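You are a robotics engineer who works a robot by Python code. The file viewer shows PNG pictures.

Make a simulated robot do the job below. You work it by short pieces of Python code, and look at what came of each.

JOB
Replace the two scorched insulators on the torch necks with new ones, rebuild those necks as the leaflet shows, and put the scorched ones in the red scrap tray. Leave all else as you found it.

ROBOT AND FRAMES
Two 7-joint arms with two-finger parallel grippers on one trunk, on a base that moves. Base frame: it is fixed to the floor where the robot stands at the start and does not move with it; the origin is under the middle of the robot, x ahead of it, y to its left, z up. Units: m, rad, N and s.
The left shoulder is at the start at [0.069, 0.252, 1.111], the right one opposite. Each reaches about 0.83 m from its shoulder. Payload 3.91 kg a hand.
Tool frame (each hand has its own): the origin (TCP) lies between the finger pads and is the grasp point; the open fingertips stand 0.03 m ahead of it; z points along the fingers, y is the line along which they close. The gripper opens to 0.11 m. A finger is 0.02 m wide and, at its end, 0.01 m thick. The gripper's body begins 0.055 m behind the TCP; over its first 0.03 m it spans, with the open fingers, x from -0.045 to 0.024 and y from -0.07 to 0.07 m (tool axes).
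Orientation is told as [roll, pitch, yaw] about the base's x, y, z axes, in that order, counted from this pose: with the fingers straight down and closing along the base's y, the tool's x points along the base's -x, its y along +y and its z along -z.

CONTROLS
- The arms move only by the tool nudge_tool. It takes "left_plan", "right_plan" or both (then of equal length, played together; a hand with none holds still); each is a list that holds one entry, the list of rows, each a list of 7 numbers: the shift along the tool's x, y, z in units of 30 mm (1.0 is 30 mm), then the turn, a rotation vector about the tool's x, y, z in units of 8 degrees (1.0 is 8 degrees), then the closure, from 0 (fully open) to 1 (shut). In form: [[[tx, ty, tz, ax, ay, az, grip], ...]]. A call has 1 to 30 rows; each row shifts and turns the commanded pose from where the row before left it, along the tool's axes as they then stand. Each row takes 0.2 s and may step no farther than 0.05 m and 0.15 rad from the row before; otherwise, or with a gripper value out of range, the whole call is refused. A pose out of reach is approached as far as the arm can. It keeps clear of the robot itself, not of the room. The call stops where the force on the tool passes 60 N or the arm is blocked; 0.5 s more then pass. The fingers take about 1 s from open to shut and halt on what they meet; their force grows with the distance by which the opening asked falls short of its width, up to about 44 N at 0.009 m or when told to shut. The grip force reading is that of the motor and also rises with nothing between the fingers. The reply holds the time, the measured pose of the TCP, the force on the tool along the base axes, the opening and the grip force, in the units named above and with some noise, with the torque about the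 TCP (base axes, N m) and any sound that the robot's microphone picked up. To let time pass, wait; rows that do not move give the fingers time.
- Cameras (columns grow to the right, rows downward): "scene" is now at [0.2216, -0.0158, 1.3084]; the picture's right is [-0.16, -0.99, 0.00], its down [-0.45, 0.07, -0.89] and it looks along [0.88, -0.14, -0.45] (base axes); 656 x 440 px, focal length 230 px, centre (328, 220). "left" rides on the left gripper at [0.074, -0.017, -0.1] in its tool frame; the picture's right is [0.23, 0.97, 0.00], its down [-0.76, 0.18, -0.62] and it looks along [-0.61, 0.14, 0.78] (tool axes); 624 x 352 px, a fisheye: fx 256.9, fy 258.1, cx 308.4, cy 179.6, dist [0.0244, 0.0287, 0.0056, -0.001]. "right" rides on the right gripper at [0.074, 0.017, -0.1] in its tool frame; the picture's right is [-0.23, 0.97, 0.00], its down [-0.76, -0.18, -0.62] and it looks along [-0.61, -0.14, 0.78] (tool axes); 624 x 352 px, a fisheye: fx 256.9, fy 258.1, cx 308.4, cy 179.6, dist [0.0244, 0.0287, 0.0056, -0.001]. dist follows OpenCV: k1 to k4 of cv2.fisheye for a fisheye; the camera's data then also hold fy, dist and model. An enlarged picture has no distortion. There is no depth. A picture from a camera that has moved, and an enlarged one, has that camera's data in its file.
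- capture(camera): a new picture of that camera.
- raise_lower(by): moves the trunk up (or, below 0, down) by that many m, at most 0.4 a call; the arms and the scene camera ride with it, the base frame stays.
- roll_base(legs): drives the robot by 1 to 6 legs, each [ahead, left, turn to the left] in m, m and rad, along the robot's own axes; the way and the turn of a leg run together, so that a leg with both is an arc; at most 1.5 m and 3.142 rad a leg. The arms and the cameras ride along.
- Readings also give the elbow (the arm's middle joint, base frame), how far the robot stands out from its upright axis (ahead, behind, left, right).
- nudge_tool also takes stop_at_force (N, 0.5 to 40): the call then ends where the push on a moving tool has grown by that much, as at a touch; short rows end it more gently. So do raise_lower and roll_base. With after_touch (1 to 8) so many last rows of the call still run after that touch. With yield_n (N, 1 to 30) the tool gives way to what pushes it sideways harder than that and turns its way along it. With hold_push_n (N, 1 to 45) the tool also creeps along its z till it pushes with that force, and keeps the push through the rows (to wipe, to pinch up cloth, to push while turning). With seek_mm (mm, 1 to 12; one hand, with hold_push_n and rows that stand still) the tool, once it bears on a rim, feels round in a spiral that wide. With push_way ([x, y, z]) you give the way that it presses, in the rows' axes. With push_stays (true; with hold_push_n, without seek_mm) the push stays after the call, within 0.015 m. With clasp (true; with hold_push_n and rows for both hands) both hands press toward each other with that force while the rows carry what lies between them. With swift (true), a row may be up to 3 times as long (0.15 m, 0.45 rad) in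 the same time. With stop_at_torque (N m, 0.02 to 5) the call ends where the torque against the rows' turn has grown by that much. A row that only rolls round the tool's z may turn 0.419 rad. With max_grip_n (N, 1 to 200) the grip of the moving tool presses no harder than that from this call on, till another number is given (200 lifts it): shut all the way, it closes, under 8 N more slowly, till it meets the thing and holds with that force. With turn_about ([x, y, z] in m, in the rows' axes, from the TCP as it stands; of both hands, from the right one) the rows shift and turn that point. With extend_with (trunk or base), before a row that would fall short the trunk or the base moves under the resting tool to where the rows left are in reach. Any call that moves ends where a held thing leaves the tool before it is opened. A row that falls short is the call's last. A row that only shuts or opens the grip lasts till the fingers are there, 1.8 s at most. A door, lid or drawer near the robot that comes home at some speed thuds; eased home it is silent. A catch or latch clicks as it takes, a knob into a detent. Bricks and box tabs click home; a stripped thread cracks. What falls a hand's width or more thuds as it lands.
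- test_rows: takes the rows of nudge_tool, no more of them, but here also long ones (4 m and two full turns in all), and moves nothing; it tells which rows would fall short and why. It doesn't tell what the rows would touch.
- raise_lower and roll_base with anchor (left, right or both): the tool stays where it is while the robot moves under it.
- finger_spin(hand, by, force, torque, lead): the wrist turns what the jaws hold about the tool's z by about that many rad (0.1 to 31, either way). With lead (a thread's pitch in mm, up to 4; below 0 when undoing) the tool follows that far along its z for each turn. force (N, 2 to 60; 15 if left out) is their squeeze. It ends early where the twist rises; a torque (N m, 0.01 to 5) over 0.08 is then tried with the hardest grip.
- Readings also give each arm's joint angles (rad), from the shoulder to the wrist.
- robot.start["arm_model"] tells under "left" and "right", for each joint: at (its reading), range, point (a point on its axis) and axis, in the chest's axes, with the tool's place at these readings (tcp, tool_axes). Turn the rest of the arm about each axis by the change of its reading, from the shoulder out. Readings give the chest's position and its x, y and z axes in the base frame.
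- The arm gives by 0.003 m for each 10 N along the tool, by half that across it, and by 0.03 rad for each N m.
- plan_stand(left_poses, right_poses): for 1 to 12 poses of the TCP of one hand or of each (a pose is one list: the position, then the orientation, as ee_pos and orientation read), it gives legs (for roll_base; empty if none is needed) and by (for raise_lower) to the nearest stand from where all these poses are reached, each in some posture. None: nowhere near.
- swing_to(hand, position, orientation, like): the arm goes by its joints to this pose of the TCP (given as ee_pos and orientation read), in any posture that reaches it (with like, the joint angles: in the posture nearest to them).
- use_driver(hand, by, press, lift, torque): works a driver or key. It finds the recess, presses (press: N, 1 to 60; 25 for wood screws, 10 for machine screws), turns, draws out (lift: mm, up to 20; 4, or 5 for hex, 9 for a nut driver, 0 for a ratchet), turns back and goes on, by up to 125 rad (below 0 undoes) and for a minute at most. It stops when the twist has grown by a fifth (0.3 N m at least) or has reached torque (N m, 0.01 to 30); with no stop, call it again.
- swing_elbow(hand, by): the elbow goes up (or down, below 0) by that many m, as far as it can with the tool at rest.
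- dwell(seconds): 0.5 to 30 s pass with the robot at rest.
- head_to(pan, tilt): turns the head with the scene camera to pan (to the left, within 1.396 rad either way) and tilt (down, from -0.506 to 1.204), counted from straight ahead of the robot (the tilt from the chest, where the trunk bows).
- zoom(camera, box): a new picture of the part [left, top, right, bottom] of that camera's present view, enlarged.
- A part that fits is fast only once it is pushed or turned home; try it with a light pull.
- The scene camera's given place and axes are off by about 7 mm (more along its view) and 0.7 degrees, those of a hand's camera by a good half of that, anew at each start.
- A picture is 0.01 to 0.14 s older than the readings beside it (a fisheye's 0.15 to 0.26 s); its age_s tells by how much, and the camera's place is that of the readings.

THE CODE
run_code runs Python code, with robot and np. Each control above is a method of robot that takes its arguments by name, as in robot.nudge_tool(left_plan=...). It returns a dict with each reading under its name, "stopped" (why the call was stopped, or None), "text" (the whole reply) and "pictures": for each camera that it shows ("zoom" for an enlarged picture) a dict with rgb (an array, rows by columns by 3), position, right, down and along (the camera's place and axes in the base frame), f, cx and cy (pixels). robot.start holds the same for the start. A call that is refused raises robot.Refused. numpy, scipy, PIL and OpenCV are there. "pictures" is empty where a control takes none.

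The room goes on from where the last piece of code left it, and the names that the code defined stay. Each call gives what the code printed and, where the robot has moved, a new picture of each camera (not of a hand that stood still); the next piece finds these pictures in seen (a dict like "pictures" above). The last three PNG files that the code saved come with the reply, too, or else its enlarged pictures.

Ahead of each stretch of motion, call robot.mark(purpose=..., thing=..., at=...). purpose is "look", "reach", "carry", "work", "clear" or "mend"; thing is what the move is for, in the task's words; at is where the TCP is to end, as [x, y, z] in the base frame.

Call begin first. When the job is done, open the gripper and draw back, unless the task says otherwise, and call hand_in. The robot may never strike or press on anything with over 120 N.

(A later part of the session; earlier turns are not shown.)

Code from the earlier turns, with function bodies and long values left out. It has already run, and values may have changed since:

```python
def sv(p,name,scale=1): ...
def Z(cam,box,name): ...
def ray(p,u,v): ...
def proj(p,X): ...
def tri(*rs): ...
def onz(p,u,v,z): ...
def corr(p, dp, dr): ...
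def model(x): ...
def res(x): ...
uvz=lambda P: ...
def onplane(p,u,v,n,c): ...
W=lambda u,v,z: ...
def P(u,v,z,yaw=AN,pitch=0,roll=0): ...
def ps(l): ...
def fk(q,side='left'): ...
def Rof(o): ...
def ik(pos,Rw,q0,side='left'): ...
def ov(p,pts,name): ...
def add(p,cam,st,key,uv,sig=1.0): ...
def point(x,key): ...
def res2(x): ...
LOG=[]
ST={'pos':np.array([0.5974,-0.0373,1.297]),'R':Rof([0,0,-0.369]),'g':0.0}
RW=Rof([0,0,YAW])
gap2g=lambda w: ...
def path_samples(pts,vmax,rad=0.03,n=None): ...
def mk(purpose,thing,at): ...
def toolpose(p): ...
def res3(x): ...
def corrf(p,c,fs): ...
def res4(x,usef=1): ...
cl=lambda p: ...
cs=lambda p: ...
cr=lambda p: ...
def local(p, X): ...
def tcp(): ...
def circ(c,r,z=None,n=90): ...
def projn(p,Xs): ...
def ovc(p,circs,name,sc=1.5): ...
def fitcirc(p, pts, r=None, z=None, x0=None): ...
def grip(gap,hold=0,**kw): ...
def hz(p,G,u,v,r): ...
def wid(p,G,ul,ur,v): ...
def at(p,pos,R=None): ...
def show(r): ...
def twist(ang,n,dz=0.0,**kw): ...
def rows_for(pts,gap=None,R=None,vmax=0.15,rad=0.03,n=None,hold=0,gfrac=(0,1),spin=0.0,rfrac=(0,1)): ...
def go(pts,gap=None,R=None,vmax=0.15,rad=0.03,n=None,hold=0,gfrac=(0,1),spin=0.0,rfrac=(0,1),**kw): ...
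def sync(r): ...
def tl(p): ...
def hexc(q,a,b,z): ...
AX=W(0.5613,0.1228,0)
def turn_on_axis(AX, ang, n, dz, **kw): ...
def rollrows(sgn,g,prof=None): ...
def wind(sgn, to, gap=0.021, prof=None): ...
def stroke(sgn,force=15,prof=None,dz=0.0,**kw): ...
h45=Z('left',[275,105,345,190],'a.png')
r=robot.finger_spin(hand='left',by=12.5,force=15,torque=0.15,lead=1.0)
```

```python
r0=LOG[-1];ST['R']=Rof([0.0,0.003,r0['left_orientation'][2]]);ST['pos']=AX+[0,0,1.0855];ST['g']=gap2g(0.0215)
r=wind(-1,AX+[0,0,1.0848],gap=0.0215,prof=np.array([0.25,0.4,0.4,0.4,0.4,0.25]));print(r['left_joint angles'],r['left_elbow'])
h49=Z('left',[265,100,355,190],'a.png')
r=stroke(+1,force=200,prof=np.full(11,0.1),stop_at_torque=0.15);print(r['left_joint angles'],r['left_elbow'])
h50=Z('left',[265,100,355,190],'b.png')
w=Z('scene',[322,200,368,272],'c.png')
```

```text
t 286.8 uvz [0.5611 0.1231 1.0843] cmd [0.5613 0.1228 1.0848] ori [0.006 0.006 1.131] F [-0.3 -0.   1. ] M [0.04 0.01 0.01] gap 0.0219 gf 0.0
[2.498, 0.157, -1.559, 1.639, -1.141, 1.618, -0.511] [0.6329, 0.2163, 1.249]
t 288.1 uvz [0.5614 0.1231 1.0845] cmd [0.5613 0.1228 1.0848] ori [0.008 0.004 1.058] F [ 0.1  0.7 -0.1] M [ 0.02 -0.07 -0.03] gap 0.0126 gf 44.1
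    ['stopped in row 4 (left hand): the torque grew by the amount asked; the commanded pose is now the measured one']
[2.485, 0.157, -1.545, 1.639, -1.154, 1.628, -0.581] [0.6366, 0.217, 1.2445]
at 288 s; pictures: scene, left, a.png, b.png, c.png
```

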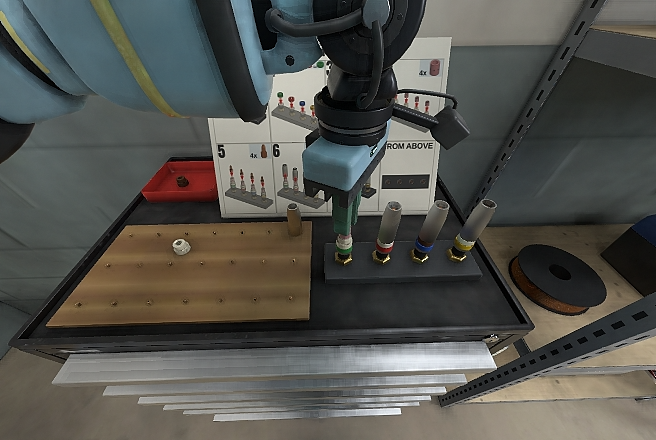

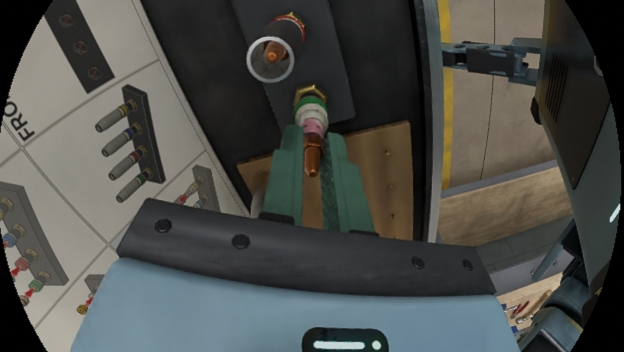

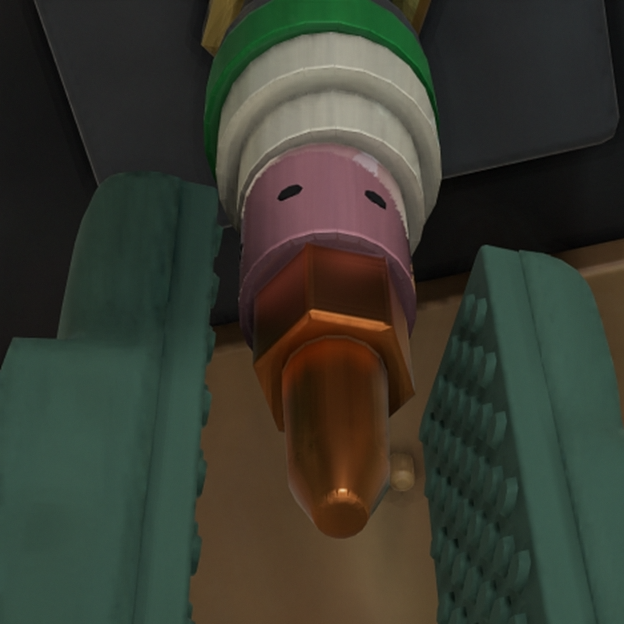

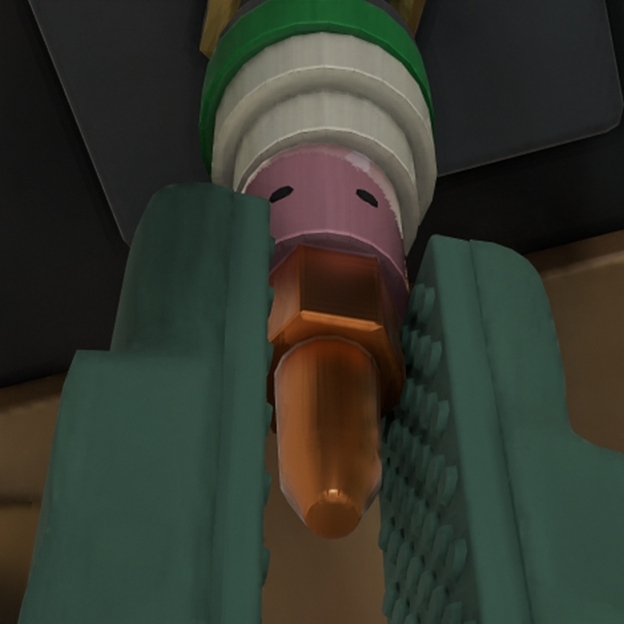

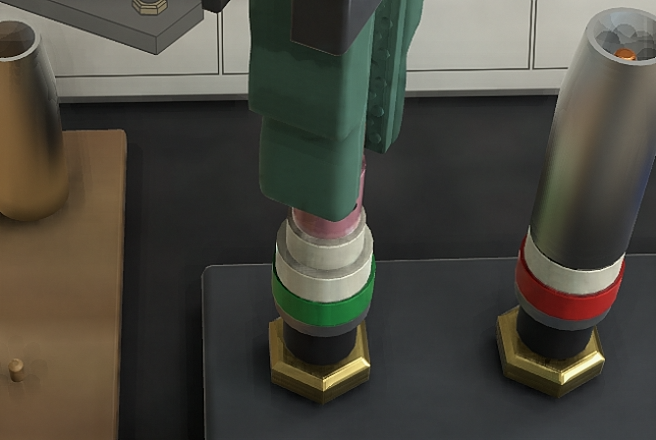

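```python
sync(LOG[-1])
r=twist(1.05,12,stop_at_torque=0.3);print(r['left_joint angles'],r['left_elbow'])
h51=Z('left',[265,100,355,190],'b.png')
w=Z('scene',[322,200,368,272],'c.png')
```

```text
t 291.6 uvz [0.5627 0.124  1.0856] cmd [0.5614 0.1231 1.0845] ori [-0.004  0.005  0.014] F [ 0.2 -3.4  1.4] M [0.   0.   0.08] gap 0.0123 gf 43.9
[2.386, 0.15, -1.428, 1.641, -1.243, 1.728, -1.587] [0.6445, 0.2063, 1.2179]
at 292 s; pictures: scene, left, b.png, c.png
```

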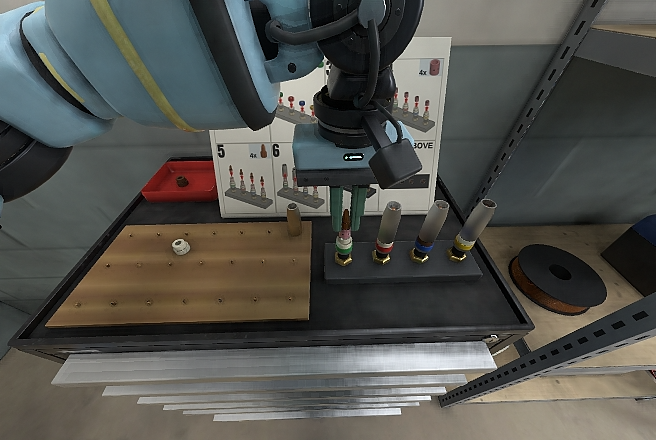

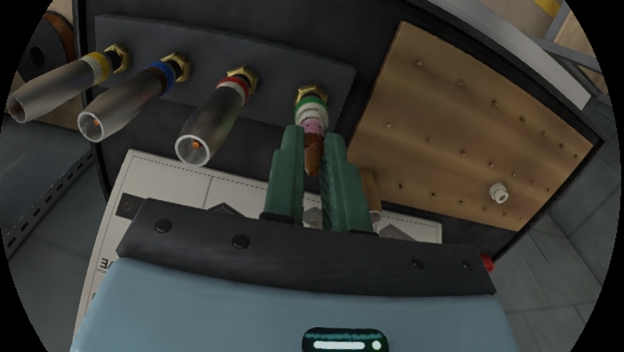

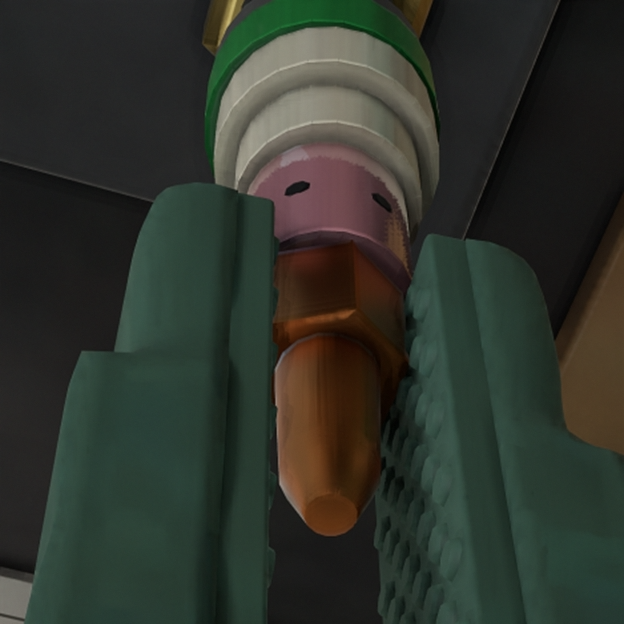

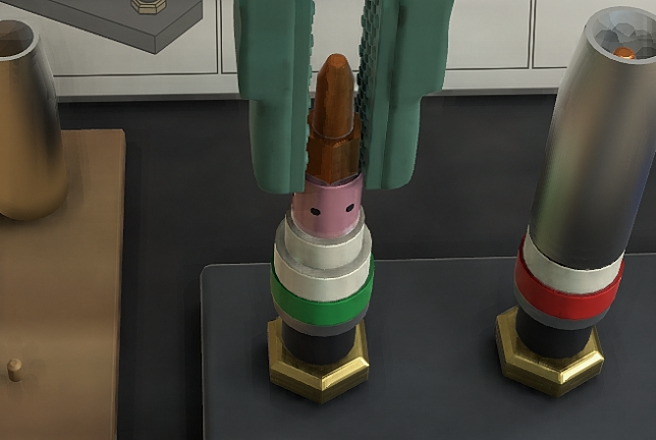

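```python
mk('clear','contact tip of the green neck',AX+[0,0,1.13])
r=grip(0.026)
T=W(0.6322,0.2042,1.010)
mk('reach','nozzle of the green neck',T)
r=go([ST['pos']+[0,0,0.045],T+[0,0,0.12],T+[0,0,0.058]],R=RW,gap=0.036,gfrac=(0.2,0.7),rad=[0.012,0.04],vmax=0.15,max_grip_n=25);print(r['left_joint angles'],r['left_elbow'])
h52=Z('left',[265,95,355,185],'a.png')
w6=Z('scene',[322,200,368,272],'b.png')
```

```text
t 292.1 uvz [0.5627 0.1254 1.0851] cmd [0.5614 0.1231 1.0845] ori [-0.003  0.006  0.004] F [ 0.3 -0.2  0.1] M [-0.01 -0.04  0.03] gap 0.0263 gf 0.1
t 294.7 uvz [0.6311 0.2052 1.0681] cmd [0.6322 0.2042 1.068 ] ori [-0.003  0.    -0.004] F [-1.  -0.4  0.4] M [-0.01 -0.03  0.01] gap 0.0365 gf 0.1
[2.389, 0.344, -1.545, 1.597, -1.271, 1.688, -1.868] [0.6592, 0.2737, 1.2105]
at 295 s; pictures: scene, left, a.png, b.png
```

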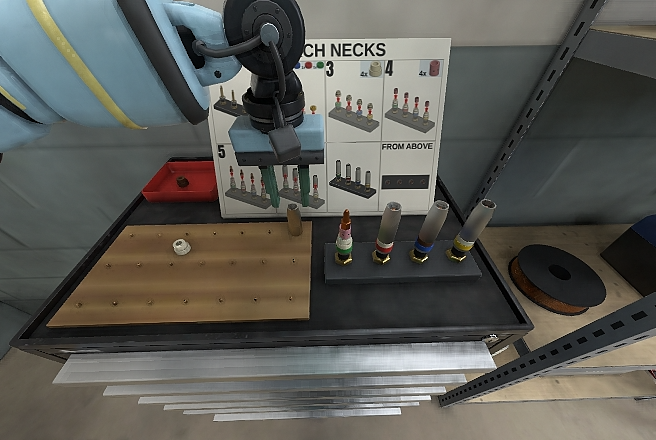

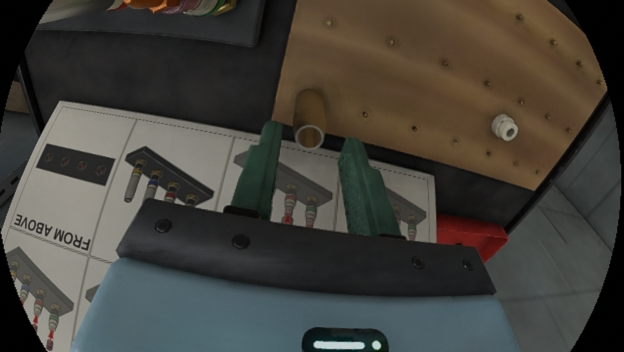

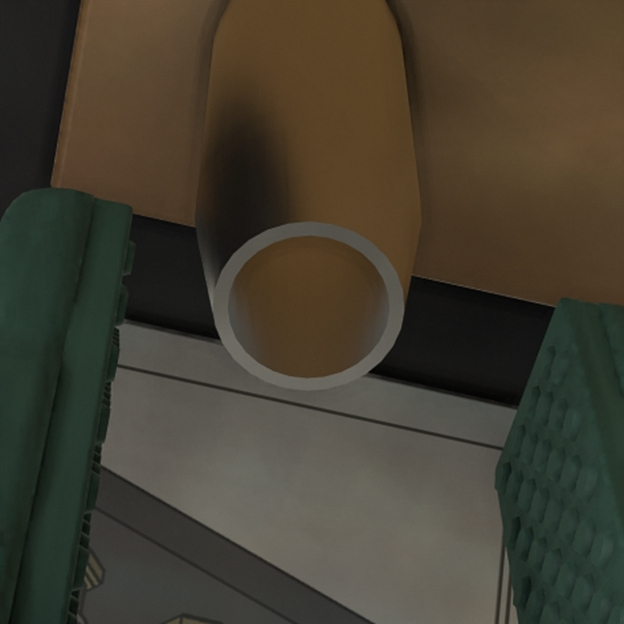

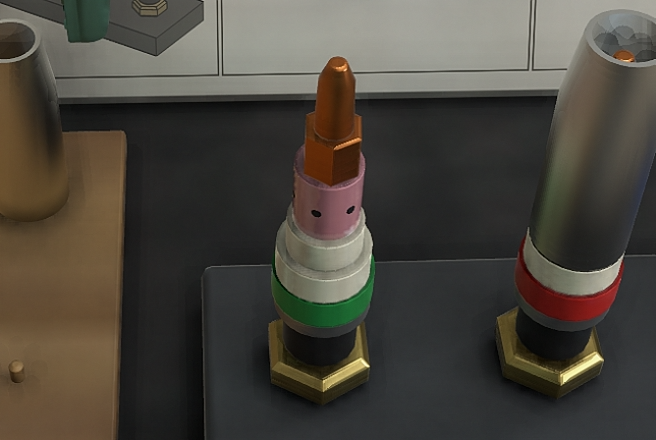

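```python
c,rr,e=fitcirc(tl(h52),[(213,305),(405,305),(309,221),(309,391)],z=0.0393,x0=[0,0,0]);print(c,rr,e)
dl=ST['R']@np.r_[c[:2]-[-0.0017,0.0004],0];print(uvz(dl))
T=ST['pos']+np.clip(dl,-0.004,0.004);T[2]=1.0105
mk('reach','nozzle of the green neck',T)
r=go([T],gap=0.031,vmax=0.1,max_grip_n=30)
r=grip(0.0,hold=1)
h53=Z('left',[245,100,375,230],'a.png')
```

```text
[-0.0021 -0.0008  0.0393] 0.009102238910207703 1.7271334338006192e-05
[ 0.0004 -0.0012  0.    ]
t 296.2 uvz [0.6344 0.2043 1.0125] cmd [0.6326 0.203  1.0105] ori [-0.001  0.002 -0.004] F [ 0.9 -0.8  0.9] M [0.   0.   0.02] gap 0.0314 gf 0.0
t 297.4 uvz [0.6344 0.2043 1.0125] cmd [0.6326 0.203  1.0105] ori [-0.001  0.002 -0.004] F [-0.1  0.9 -0.7] M [0.04 0.04 0.02] gap 0.0233 gf 26.0
at 297 s; pictures: scene, left, a.png
```

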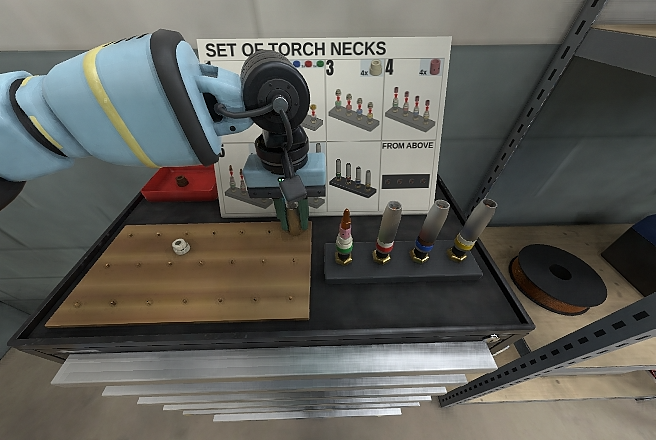

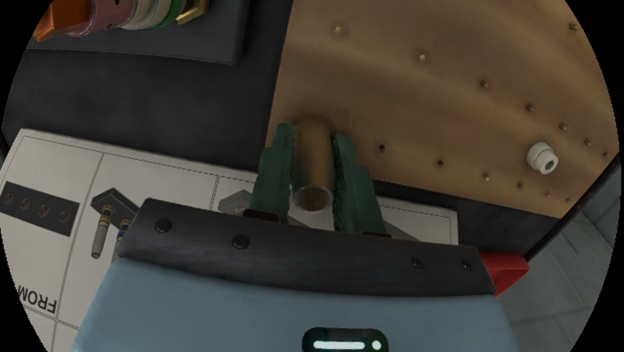

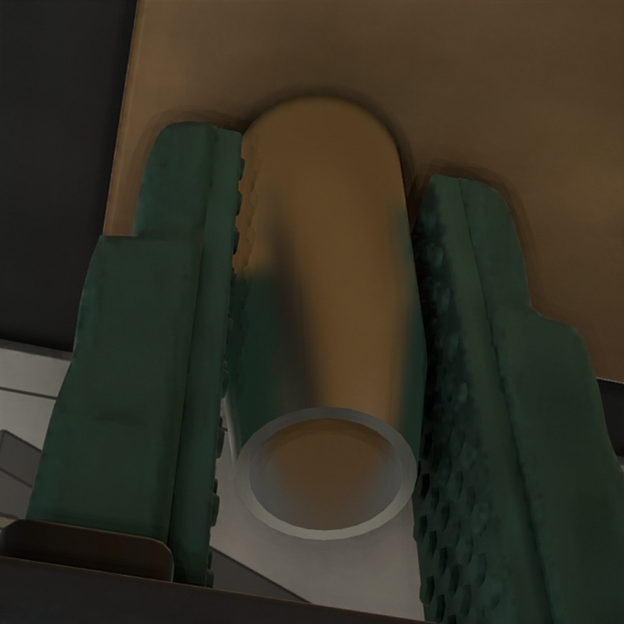

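```python
GC=W(0.5598,0.1228,0)
mk('carry','nozzle of the green neck',GC+[0,0,1.072])
p=ST['pos'].copy();p[2]=1.158
r=go([p,GC+[0,0,1.158],GC+[0,0,1.134]],rad=[0.05,0.018],vmax=0.15,hold=1)
if np.linalg.norm((np.array(r['left_ee_pos'])-ST['pos'])[:2])<0.004: r=go([GC+[0,0,1.118]],n=3,hold=1)
h54=Z('left',[265,70,355,160],'a.png')
w=Z('scene',[322,195,368,267],'b.png')
```

```text
t 300.3 uvz [0.5597 0.1229 1.1332] cmd [0.5598 0.1228 1.134 ] ori [-0.003  0.002 -0.005] F [-0.1  0.2 -0.8] M [-0.01 -0.    0.01] gap 0.0233 gf 26.6
t 301.4 uvz [0.5603 0.1242 1.1176] cmd [0.5598 0.1228 1.118 ] ori [-0.001  0.    -0.005] F [ 0.6 -0.2  0.4] M [-0.03 -0.04 -0.01] gap 0.0233 gf 25.9
at 301 s; pictures: scene, left, a.png, b.png
```

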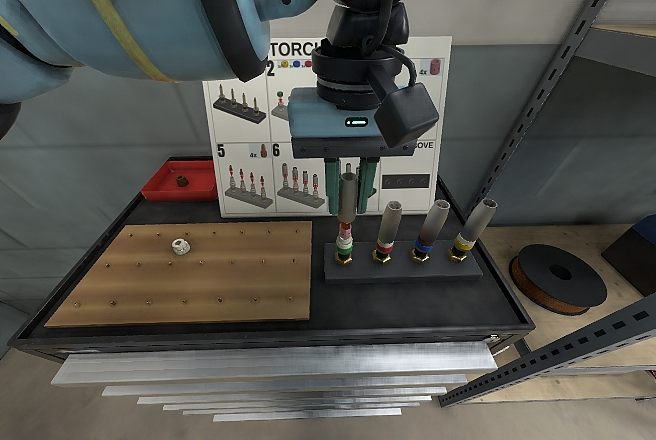

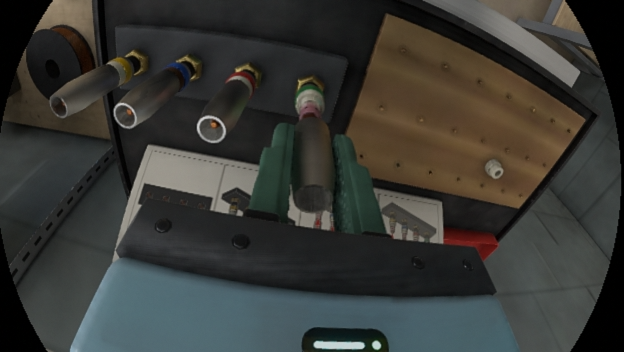

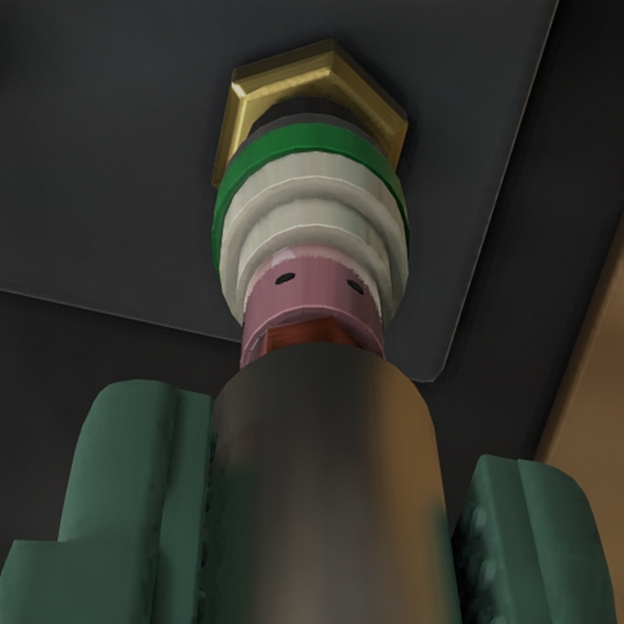

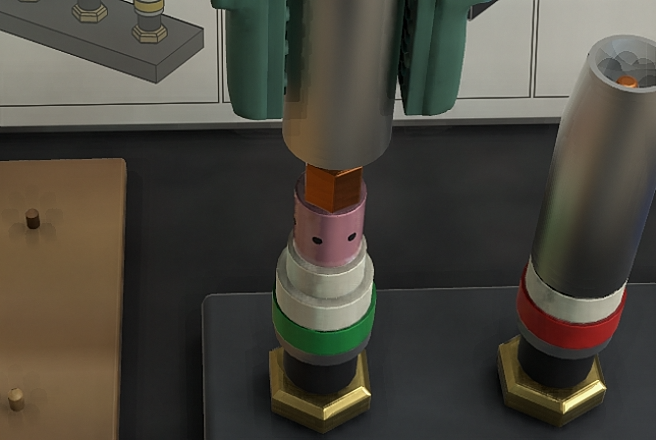

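```python
q=tl(h54);zt=1.1176
print('nozzle bottom',fitcirc(q,[(322,342),(240,371),(400,371),(214,410),(430,415)],z=0.0462,x0=[0,0,0]))
print('nozzle top',fitcirc(tl(h53),[(235,474),(418,474),(327,406),(327,540)],z=0.0462-0.063,x0=[0,0,0]))
print('flange top',fitcirc(q,[(315,176),(220,262),(407,265),(250,201),(380,201)],z=zt-1.0257,x0=[0,0,0]))
print('step top',fitcirc(q,[(314,224),(236,290),(392,292),(260,244),(368,244)],z=zt-1.0338,x0=[0,0,0]))
print('dif top',fitcirc(q,[(312,305),(243,355),(384,356),(265,322),(360,322)],z=zt-1.0522,x0=[0,0,0]))
ovc(q,[circ([-0.002,0.0004,0.0462],0.0117),circ([-0.002,0.0004,zt-1.0257],0.0117),circ([-0.002,0.0004,zt-1.0338],0.0094),circ([-0.002,0.0004,zt-1.0522],0.008)],'a.png')
```

```text
nozzle bottom (array([-0.002 ,  0.0003,  0.0462]), np.float64(0.011476122868306673), np.float64(8.903011017912313e-05))
nozzle top (array([-0.0024,  0.0005, -0.0168]), np.float64(0.009211843094357238), np.float64(2.27890972840164e-06))
flange top (array([-0.0022,  0.0002,  0.0919]), np.float64(0.011478561971637847), np.float64(7.425397775585527e-05))
step top (array([-0.0027,  0.0002,  0.0838]), np.float64(0.009340270147503042), np.float64(3.180439511768843e-05))
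dif top (array([-0.0033,  0.0001,  0.0654]), np.float64(0.008052787730881365), np.float64(8.353859938229312e-05))
at 301 s; pictures: a.png
```

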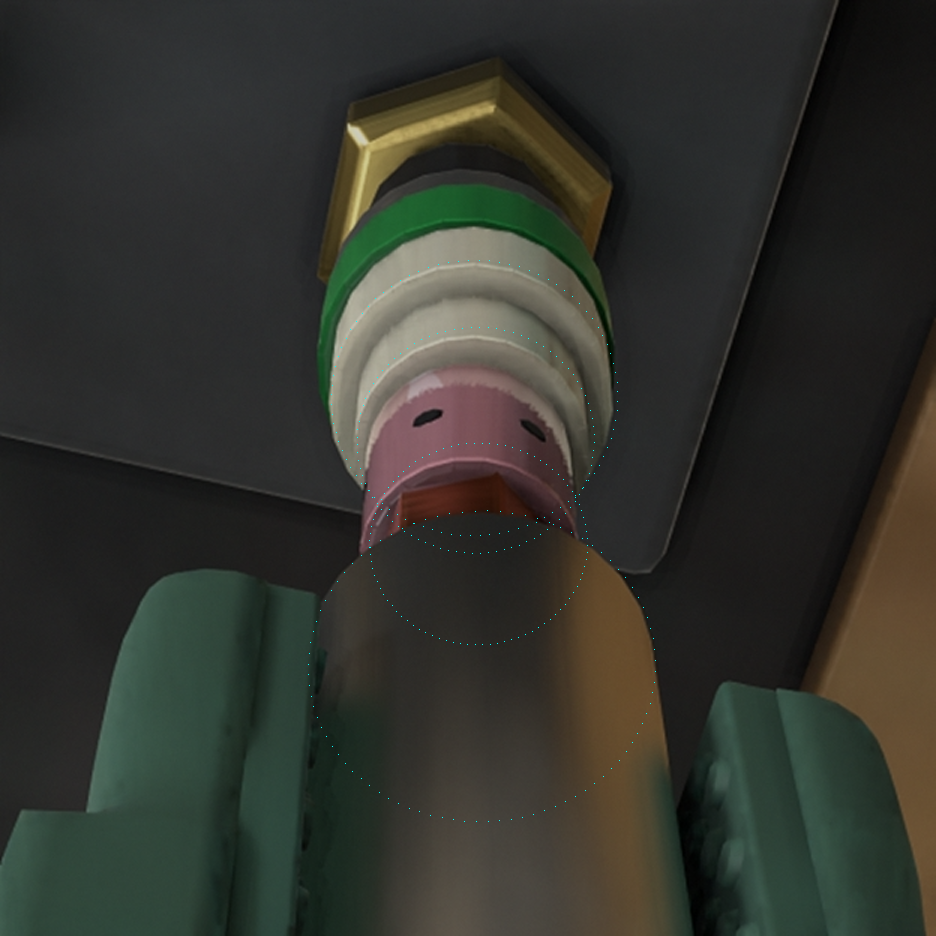

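```python
GC=W(0.5601,0.1227,0)
mk('work','nozzle of the green neck',GC+[0,0,1.072])
r=go([GC+[0,0,1.065]],n=10,stop_at_force=12)
h55=Z('left',[245,100,375,230],'a.png')
w=Z('scene',[322,200,368,272],'b.png')
```

```text
t 304.0 uvz [0.5594 0.1228 1.0812] cmd [0.56   0.1227 1.0812] ori [-0.003 -0.002 -0.005] F [-1.3 -0.5 -9.6] M [-0.04  0.06  0.  ] gap 0.0233 gf 25.9
    ["stopped in row 8 (left hand): the force on the tool changed by as much as was asked; the commanded pose now lies on the row's line, as far along as the tool got"]
at 304 s; pictures: scene, left, a.png, b.png
```

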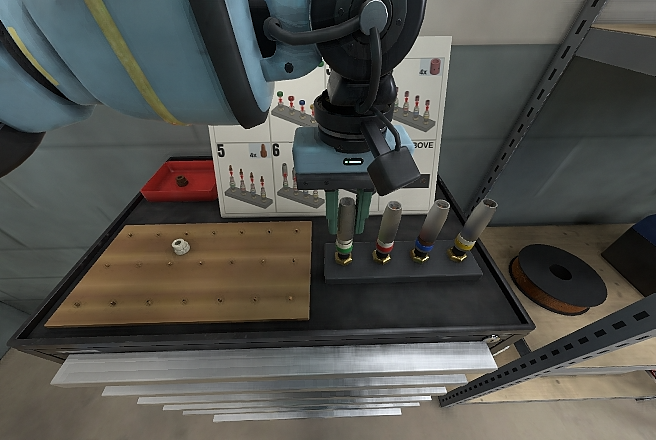

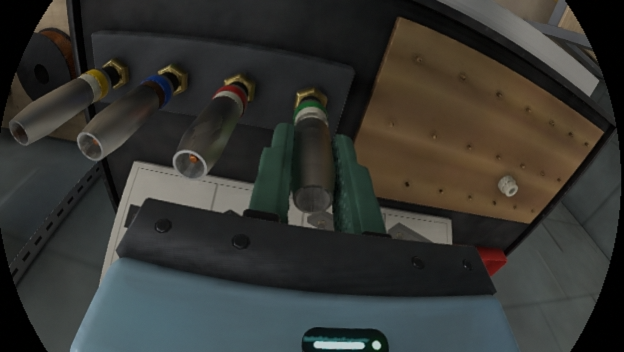

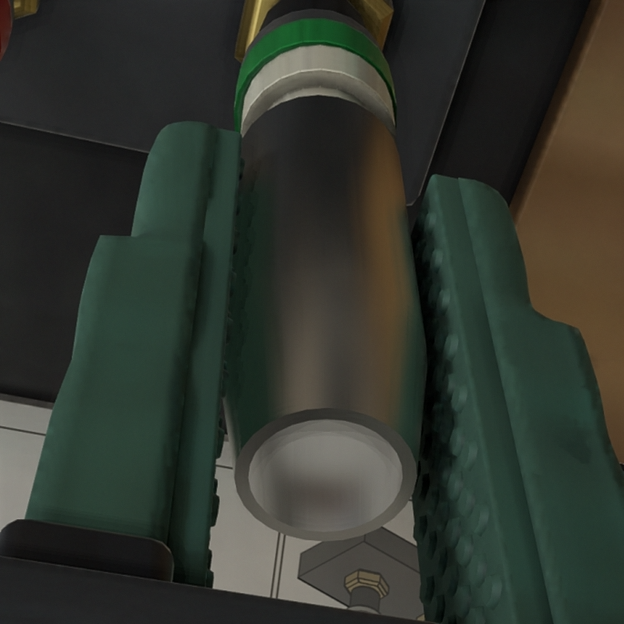

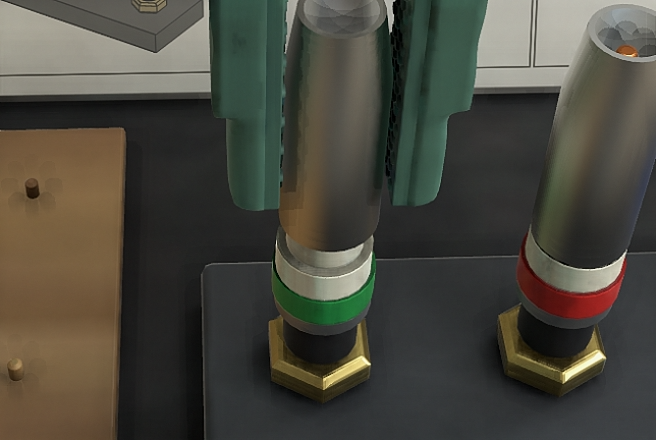

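```python
r=go([GC+[0,0,1.0655]],n=8,max_grip_n=200,hold=2)
h56=Z('left',[245,100,375,230],'a.png')
w=Z('scene',[322,200,368,272],'b.png')
```

```text
t 306.1 uvz [0.5596 0.1226 1.0727] cmd [0.5601 0.1227 1.0655] ori [-0.007 -0.007 -0.005] F [0.2 1.1 9.1] M [ 0.06 -0.05 -0.02] gap 0.0226 gf 42.8
at 306 s; pictures: scene, left, a.png, b.png
```

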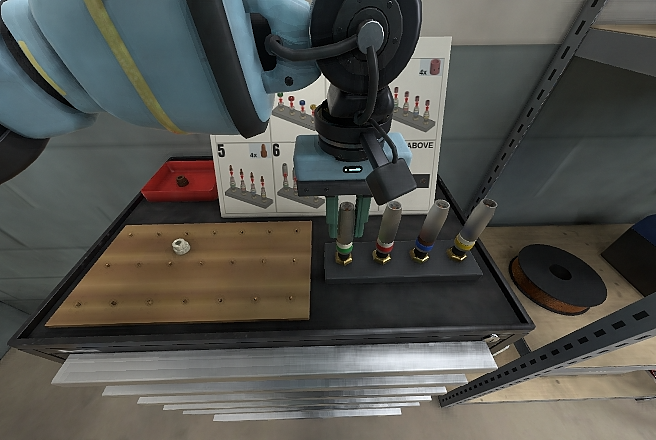

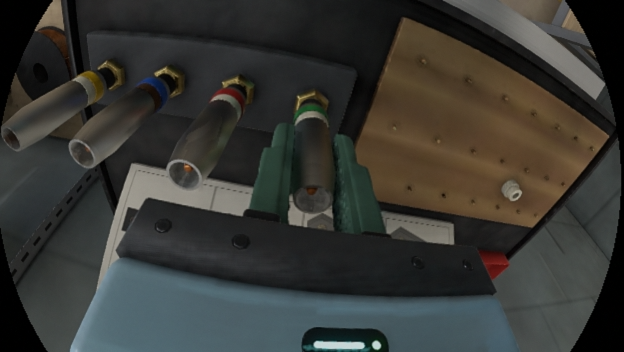

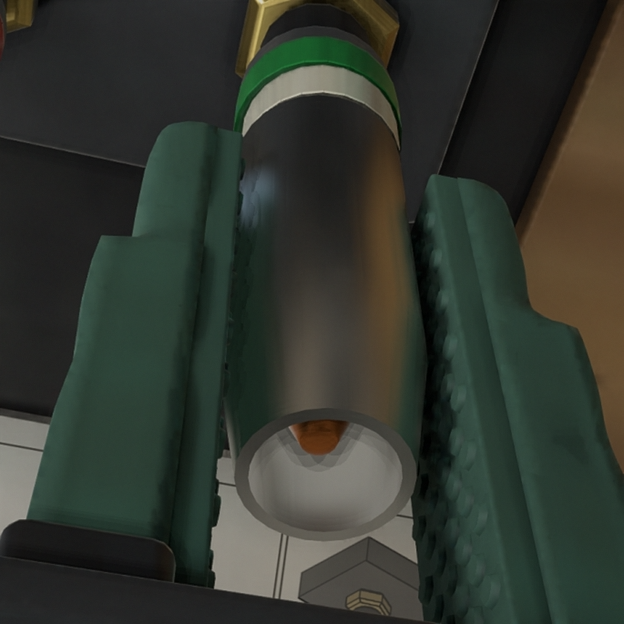

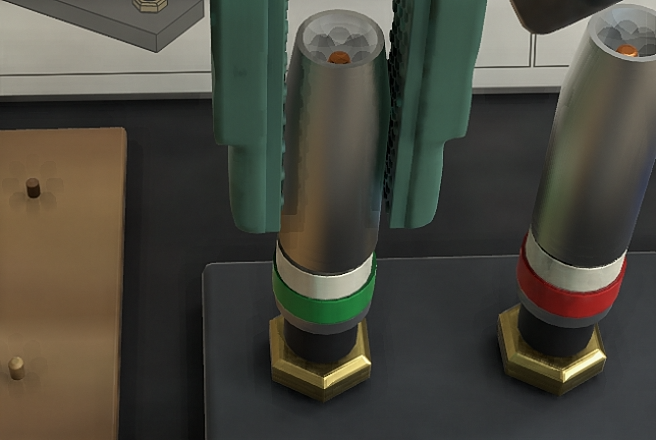

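```python
r=go([GC+[0,0,1.0595]],n=4,hold=2)
h57=Z('left',[245,100,375,230],'a.png')
w=Z('scene',[322,200,368,272],'b.png')
```

```text
t 307.4 uvz [0.5594 0.124  1.0711] cmd [0.5601 0.1227 1.0595] ori [-0.006 -0.006 -0.002] F [ 0.2  1.1 15.9] M [ 0.1   0.01 -0.01] gap 0.0226 gf 43.2
    ['heard: snap']
at 307 s; pictures: scene, a.png, b.png
```

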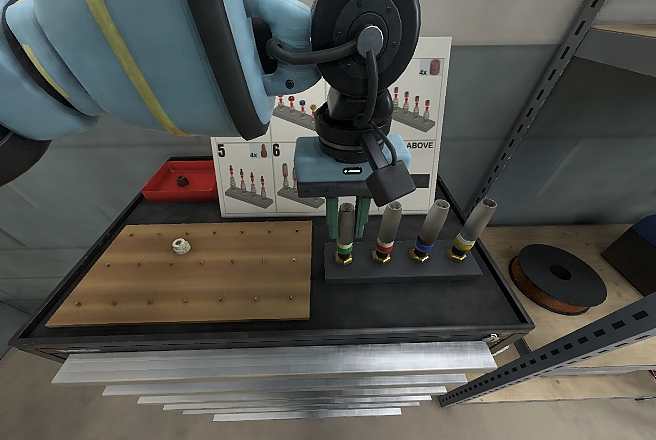

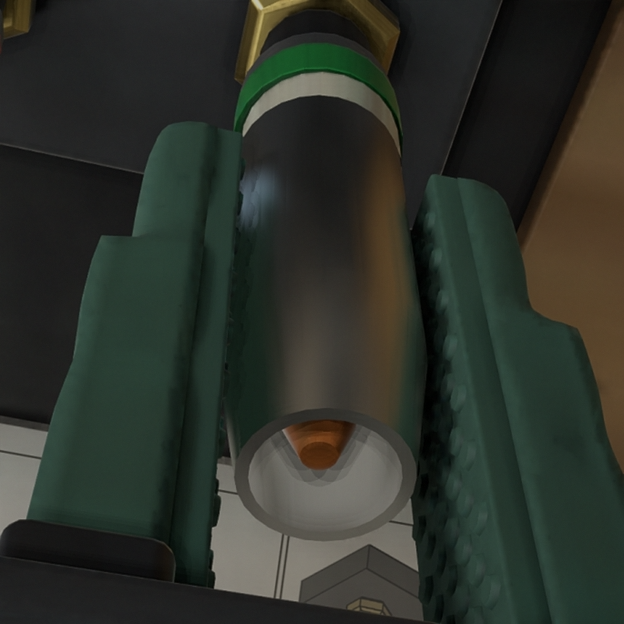

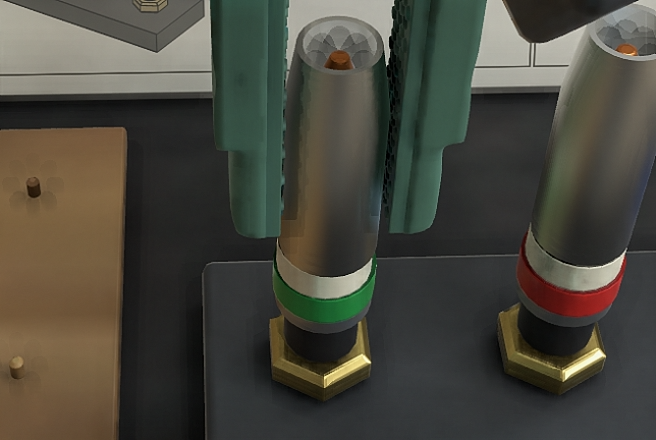

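```python
mk('clear','nozzle of the green neck',GC+[0,0,1.135])
r=go([GC+[0,0,1.069]],n=2)
r=grip(0.036)
BC=W(0.5602,0.0030,0)
mk('reach','nozzle of the blue neck',BC+[0,0,1.071])
r=go([GC+[0,0,1.14],BC+[0,0,1.14],BC+[0,0,1.071]],rad=[0.018,0.018],vmax=0.15,hold=1);print(r['left_joint angles'],r['left_elbow'])
b1=Z('left',[245,100,375,230],'a.png')
w=Z('scene',[325,190,455,277],'b.png')
```

```text
t 308.0 uvz [0.5594 0.1239 1.0712] cmd [0.5601 0.1227 1.069 ] ori [-0.002 -0.002 -0.003] F [ 1.3  1.6 -4.4] M [ 0.01 -0.05  0.04] gap 0.0226 gf 42.4
t 309.0 uvz [0.5594 0.1239 1.0714] cmd [0.5601 0.1227 1.069 ] ori [-0.002 -0.002 -0.003] F [-0.8 -0.3 -0.1] M [0.03 0.01 0.01] gap 0.036 gf 0.0
t 311.1 uvz [0.5598 0.028  1.1415] cmd [0.5602 0.003  1.071 ] ori [-0.001  0.    -0.003] F [0.7 0.2 0.1] M [-0.   -0.02 -0.02] gap 0.036 gf 0.1
    ["left hand out of reach, approached as far as the arm can: row 8 (row 8: the arm would meet the robot's body; short by 0.006 m and 0.0 rad)"]
[2.559, -0.164, -1.456, 1.203, -1.133, 1.759, -1.705] [0.577, 0.1217, 1.262]
at 311 s; pictures: scene, left, a.png, b.png
```

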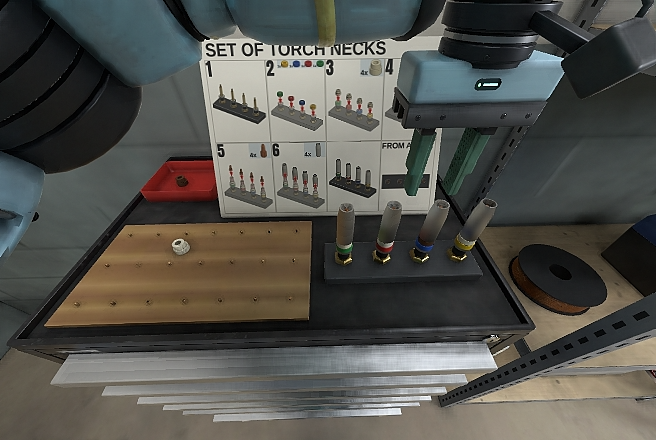

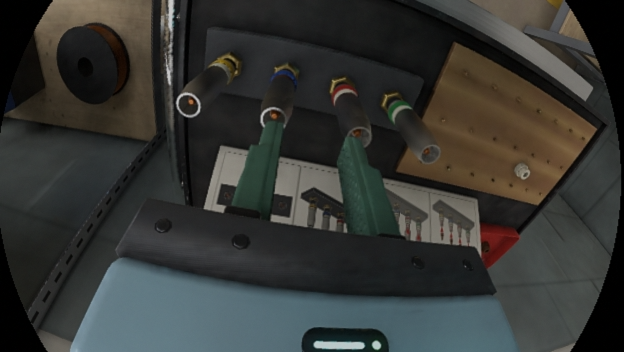

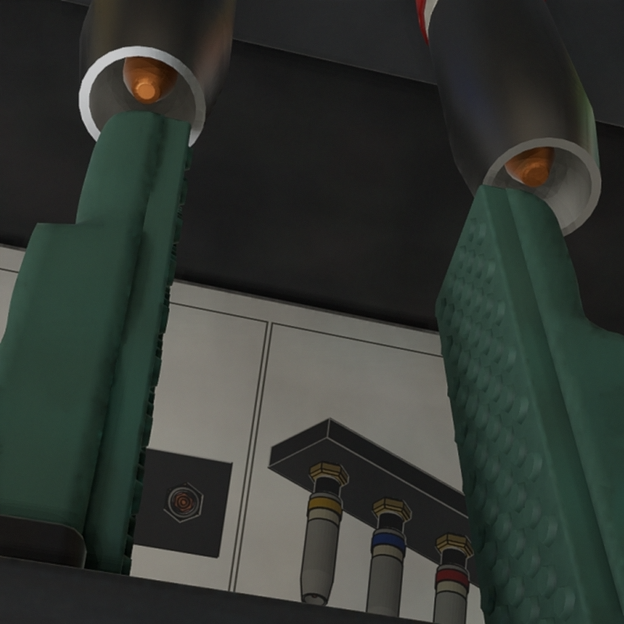

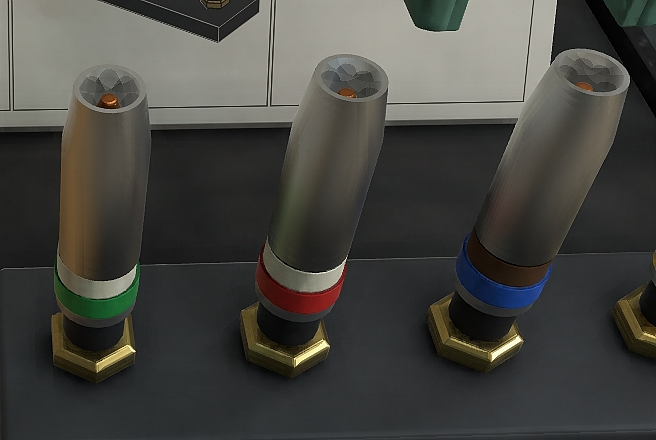

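```python
ST['pos']=np.array(LOG[-1]['left_ee_pos']);print(LOG[-1]['text'])
for z in (1.16,1.14,1.07,1.05):
    rows,_,_,_=rows_for([BC+[0,0,max(z,1.14)],BC+[0,0,z]],rad=0.005)
    print(z,robot.test_rows(left_plan=[rows])['text'])
L=[P(.56,.003,1.05),P(.56,.003,1.16),P(.6,.25,1.0),P(.633,.204,1.0),P(.6,.397,1.0),P(.765,.475,1.0)]
print(robot.plan_stand(left_poses=L)['text'])
print('right',robot.plan_stand(right_poses=L[:4])['text'])
w=Z('scene',[330,198,410,252],'a.png')
```

```text
time_s: 311.1
left_ee_pos: [0.5329, -0.1737, 1.1415]
left_orientation: [-0.001, 0.0, -0.37]
left_wrist_force: [0.7, -0.1, 0.1]
left_moment: [-0.01, -0.02, -0.02]
left_finger_gap: 0.036
left_grip_force: 0.1
left_joint angles: [2.559, -0.164, -1.456, 1.203, -1.133, 1.759, -1.705]
left_elbow: [0.577, 0.1217, 1.262]
left hand out of reach, approached as far as the arm can: row 8 (row 8: the arm would meet the robot's body; short by 0.006 m and 0.0 rad)
right_ee_pos: [0.4131, -0.3686, 1.2665]
right_orientation: [-0.001, 0.0, -0.37]
right_wrist_force: [0.5, 0.1, 0.5]
right_moment: [0.0, -0.03, -0.01]
right_finger_gap: 0.1102
right_grip_force: 0.1
right_joint angles: [0.403, 2.346, 0.637, 1.665, 2.423, -1.847, 0.524]
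right_elbow: [0.1257, -0.3911, 1.3508]
left joints allow a turn about the tool's z of: [0.175, -2.618]
trunk travel left (down, up): [-0.374, 0.141]
robot x, y, heading: [0.1866, 0.0958, -0.367]
stands out: [0.467, 0.3, 0.315, 0.558]
chest position: [0.2336, 0.0755, 1.1185]
chest axes: [[0.8149, -0.3162, -0.4857], [0.3617, 0.9323, 0.0], [0.4528, -0.1757, 0.8741]]
head pan, tilt: [-0.026, 0.792]
1.16 left hand would fall short: row 1, 2 (row 1: the arm would meet the robot's body; short by 0.015 m and 0.0 rad; the last pose is in reach with the trunk moved by 0.1 m; with extend_with the robot looks for a place from which the rows are in reach)
1.14 left hand would fall short: row 1, 2 (row 1: the arm would meet the robot's body; short by 0.012 m and 0.0 rad; the last pose is in reach with the trunk moved by 0.1 m; with extend_with the robot looks for a place from which the rows are in reach)
1.07 left hand would fall short: row 1, 2 (row 1: the arm would meet the robot's body; short by 0.009 m and 0.0 rad; the last pose is in reach with the trunk moved by 0.05 m; with extend_with the robot looks for a place from which the rows are in reach)
1.05 left hand would fall short: row 1, 2 (row 1: the arm would meet the robot's body; short by 0.008 m and 0.0 rad; the last pose is in reach with the trunk moved by 0.05 m; with extend_with the robot looks for a place from which the rows are in reach)
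legs: [[0.075, -0.075, 0.0]]
by: 0.0
right legs: [[0.0, 0.075, 0.0]]
by: 0.1
at 311 s; pictures: scene, a.png
```

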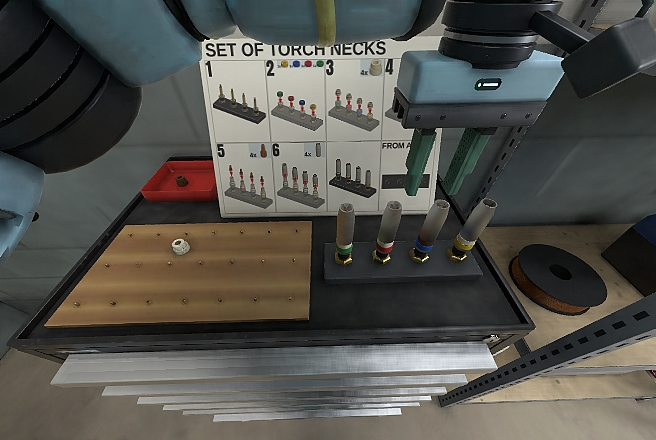

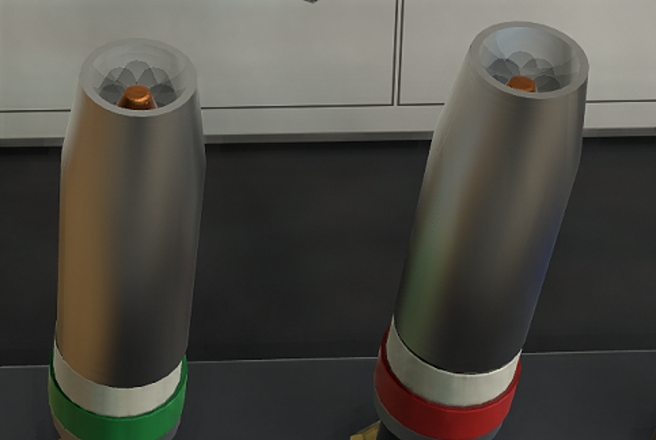

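```python
mk('reach','nozzle of the blue neck',ST['pos'])
r=robot.raise_lower(by=0.12,anchor='left');LOG.append(r);print(r['text'])
ST['pos']=np.array(r['left_ee_pos'])
for z in (1.16,1.07,1.05):
    rows,_,_,_=rows_for([BC+[0,0,max(z,1.14)],BC+[0,0,z]],rad=0.005)
    print(z,robot.test_rows(left_plan=[rows])['text'])
rows,_,_,_=rows_for([BC+[0,0,1.14],BC+[0,0,1.085]],rad=0.005,n=4)
for seq in ([1.04,-5.24,5.24],[-4.2,5.24]):
    rr=list(rows)
    for a in seq: rr+=[[0,0,0,0,0,a/3/np.radians(8),1]]*3
    try: print(seq,robot.test_rows(left_plan=[rr[:len(rows)+6]])['text'])
    except Exception as e: print(e)
```

```text
time_s: 313.6
left_ee_pos: [0.5347, -0.1758, 1.1417]
left_orientation: [-0.002, 0.0, -0.37]
left_wrist_force: [-0.3, -0.5, 0.5]
left_moment: [-0.02, 0.03, -0.03]
left_finger_gap: 0.036
left_grip_force: 0.2
left_joint angles: [2.098, -0.157, -1.693, 1.232, -1.22, 1.513, -1.78]
left_elbow: [0.5548, 0.1321, 1.3402]
right_ee_pos: [0.4132, -0.3682, 1.3859]
right_orientation: [-0.001, 0.0, -0.37]
right_wrist_force: [0.4, -0.2, 0.6]
right_moment: [-0.02, 0.01, -0.01]
right_finger_gap: 0.1102
right_grip_force: 0.0
right_joint angles: [-0.005, 2.433, 0.595, 1.545, 2.421, -1.768, 0.429]
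right_elbow: [0.1148, -0.3668, 1.495]
trunk travel left (down, up): [-0.494, 0.021]
robot x, y, heading: [0.1866, 0.0958, -0.367]
stands out: [0.467, 0.28, 0.315, 0.535]
chest position: [0.1879, 0.0942, 1.2449]
chest axes: [[0.9112, -0.3535, -0.2115], [0.3617, 0.9323, 0.0001], [0.1972, -0.0766, 0.9774]]
head pan, tilt: [-0.026, 0.792]
1.16 every row is in reach
1.07 every row is in reach
1.05 every row is in reach
[1.04, -5.24, 5.24] every row is in reach
[-4.2, 5.24] every row is in reach
at 314 s; pictures: scene, right
```

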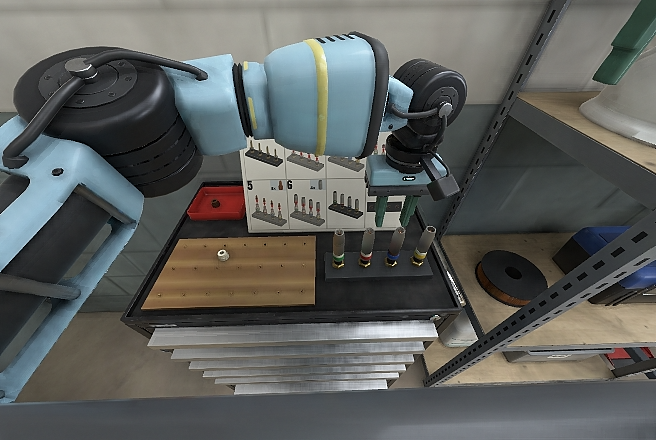

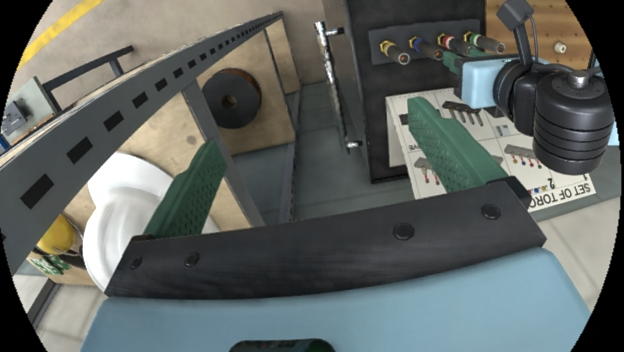

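```python
b2=Z('left',[245,85,315,150],'b.png')
T=BC+[0,0,1.071]
mk('reach','nozzle of the blue neck',T)
r=go([BC+[0,0,1.138],T],rad=0.012,vmax=0.11,hold=1);print(r['left_joint angles'],r['left_elbow'])
b3=Z('left',[245,100,375,230],'a.png')
```

```text
t 315.2 uvz [0.5577 0.0037 1.0702] cmd [0.5602 0.003  1.071 ] ori [-0.002 -0.002 -0.003] F [-1.  -0.4  0.4] M [-0.01 -0.03 -0.01] gap 0.036 gf 0.1
[1.981, -0.236, -1.77, 1.183, -1.299, 1.417, -1.763] [0.5471, 0.1104, 1.2942]
at 315 s; pictures: scene, left, b.png, a.png
```

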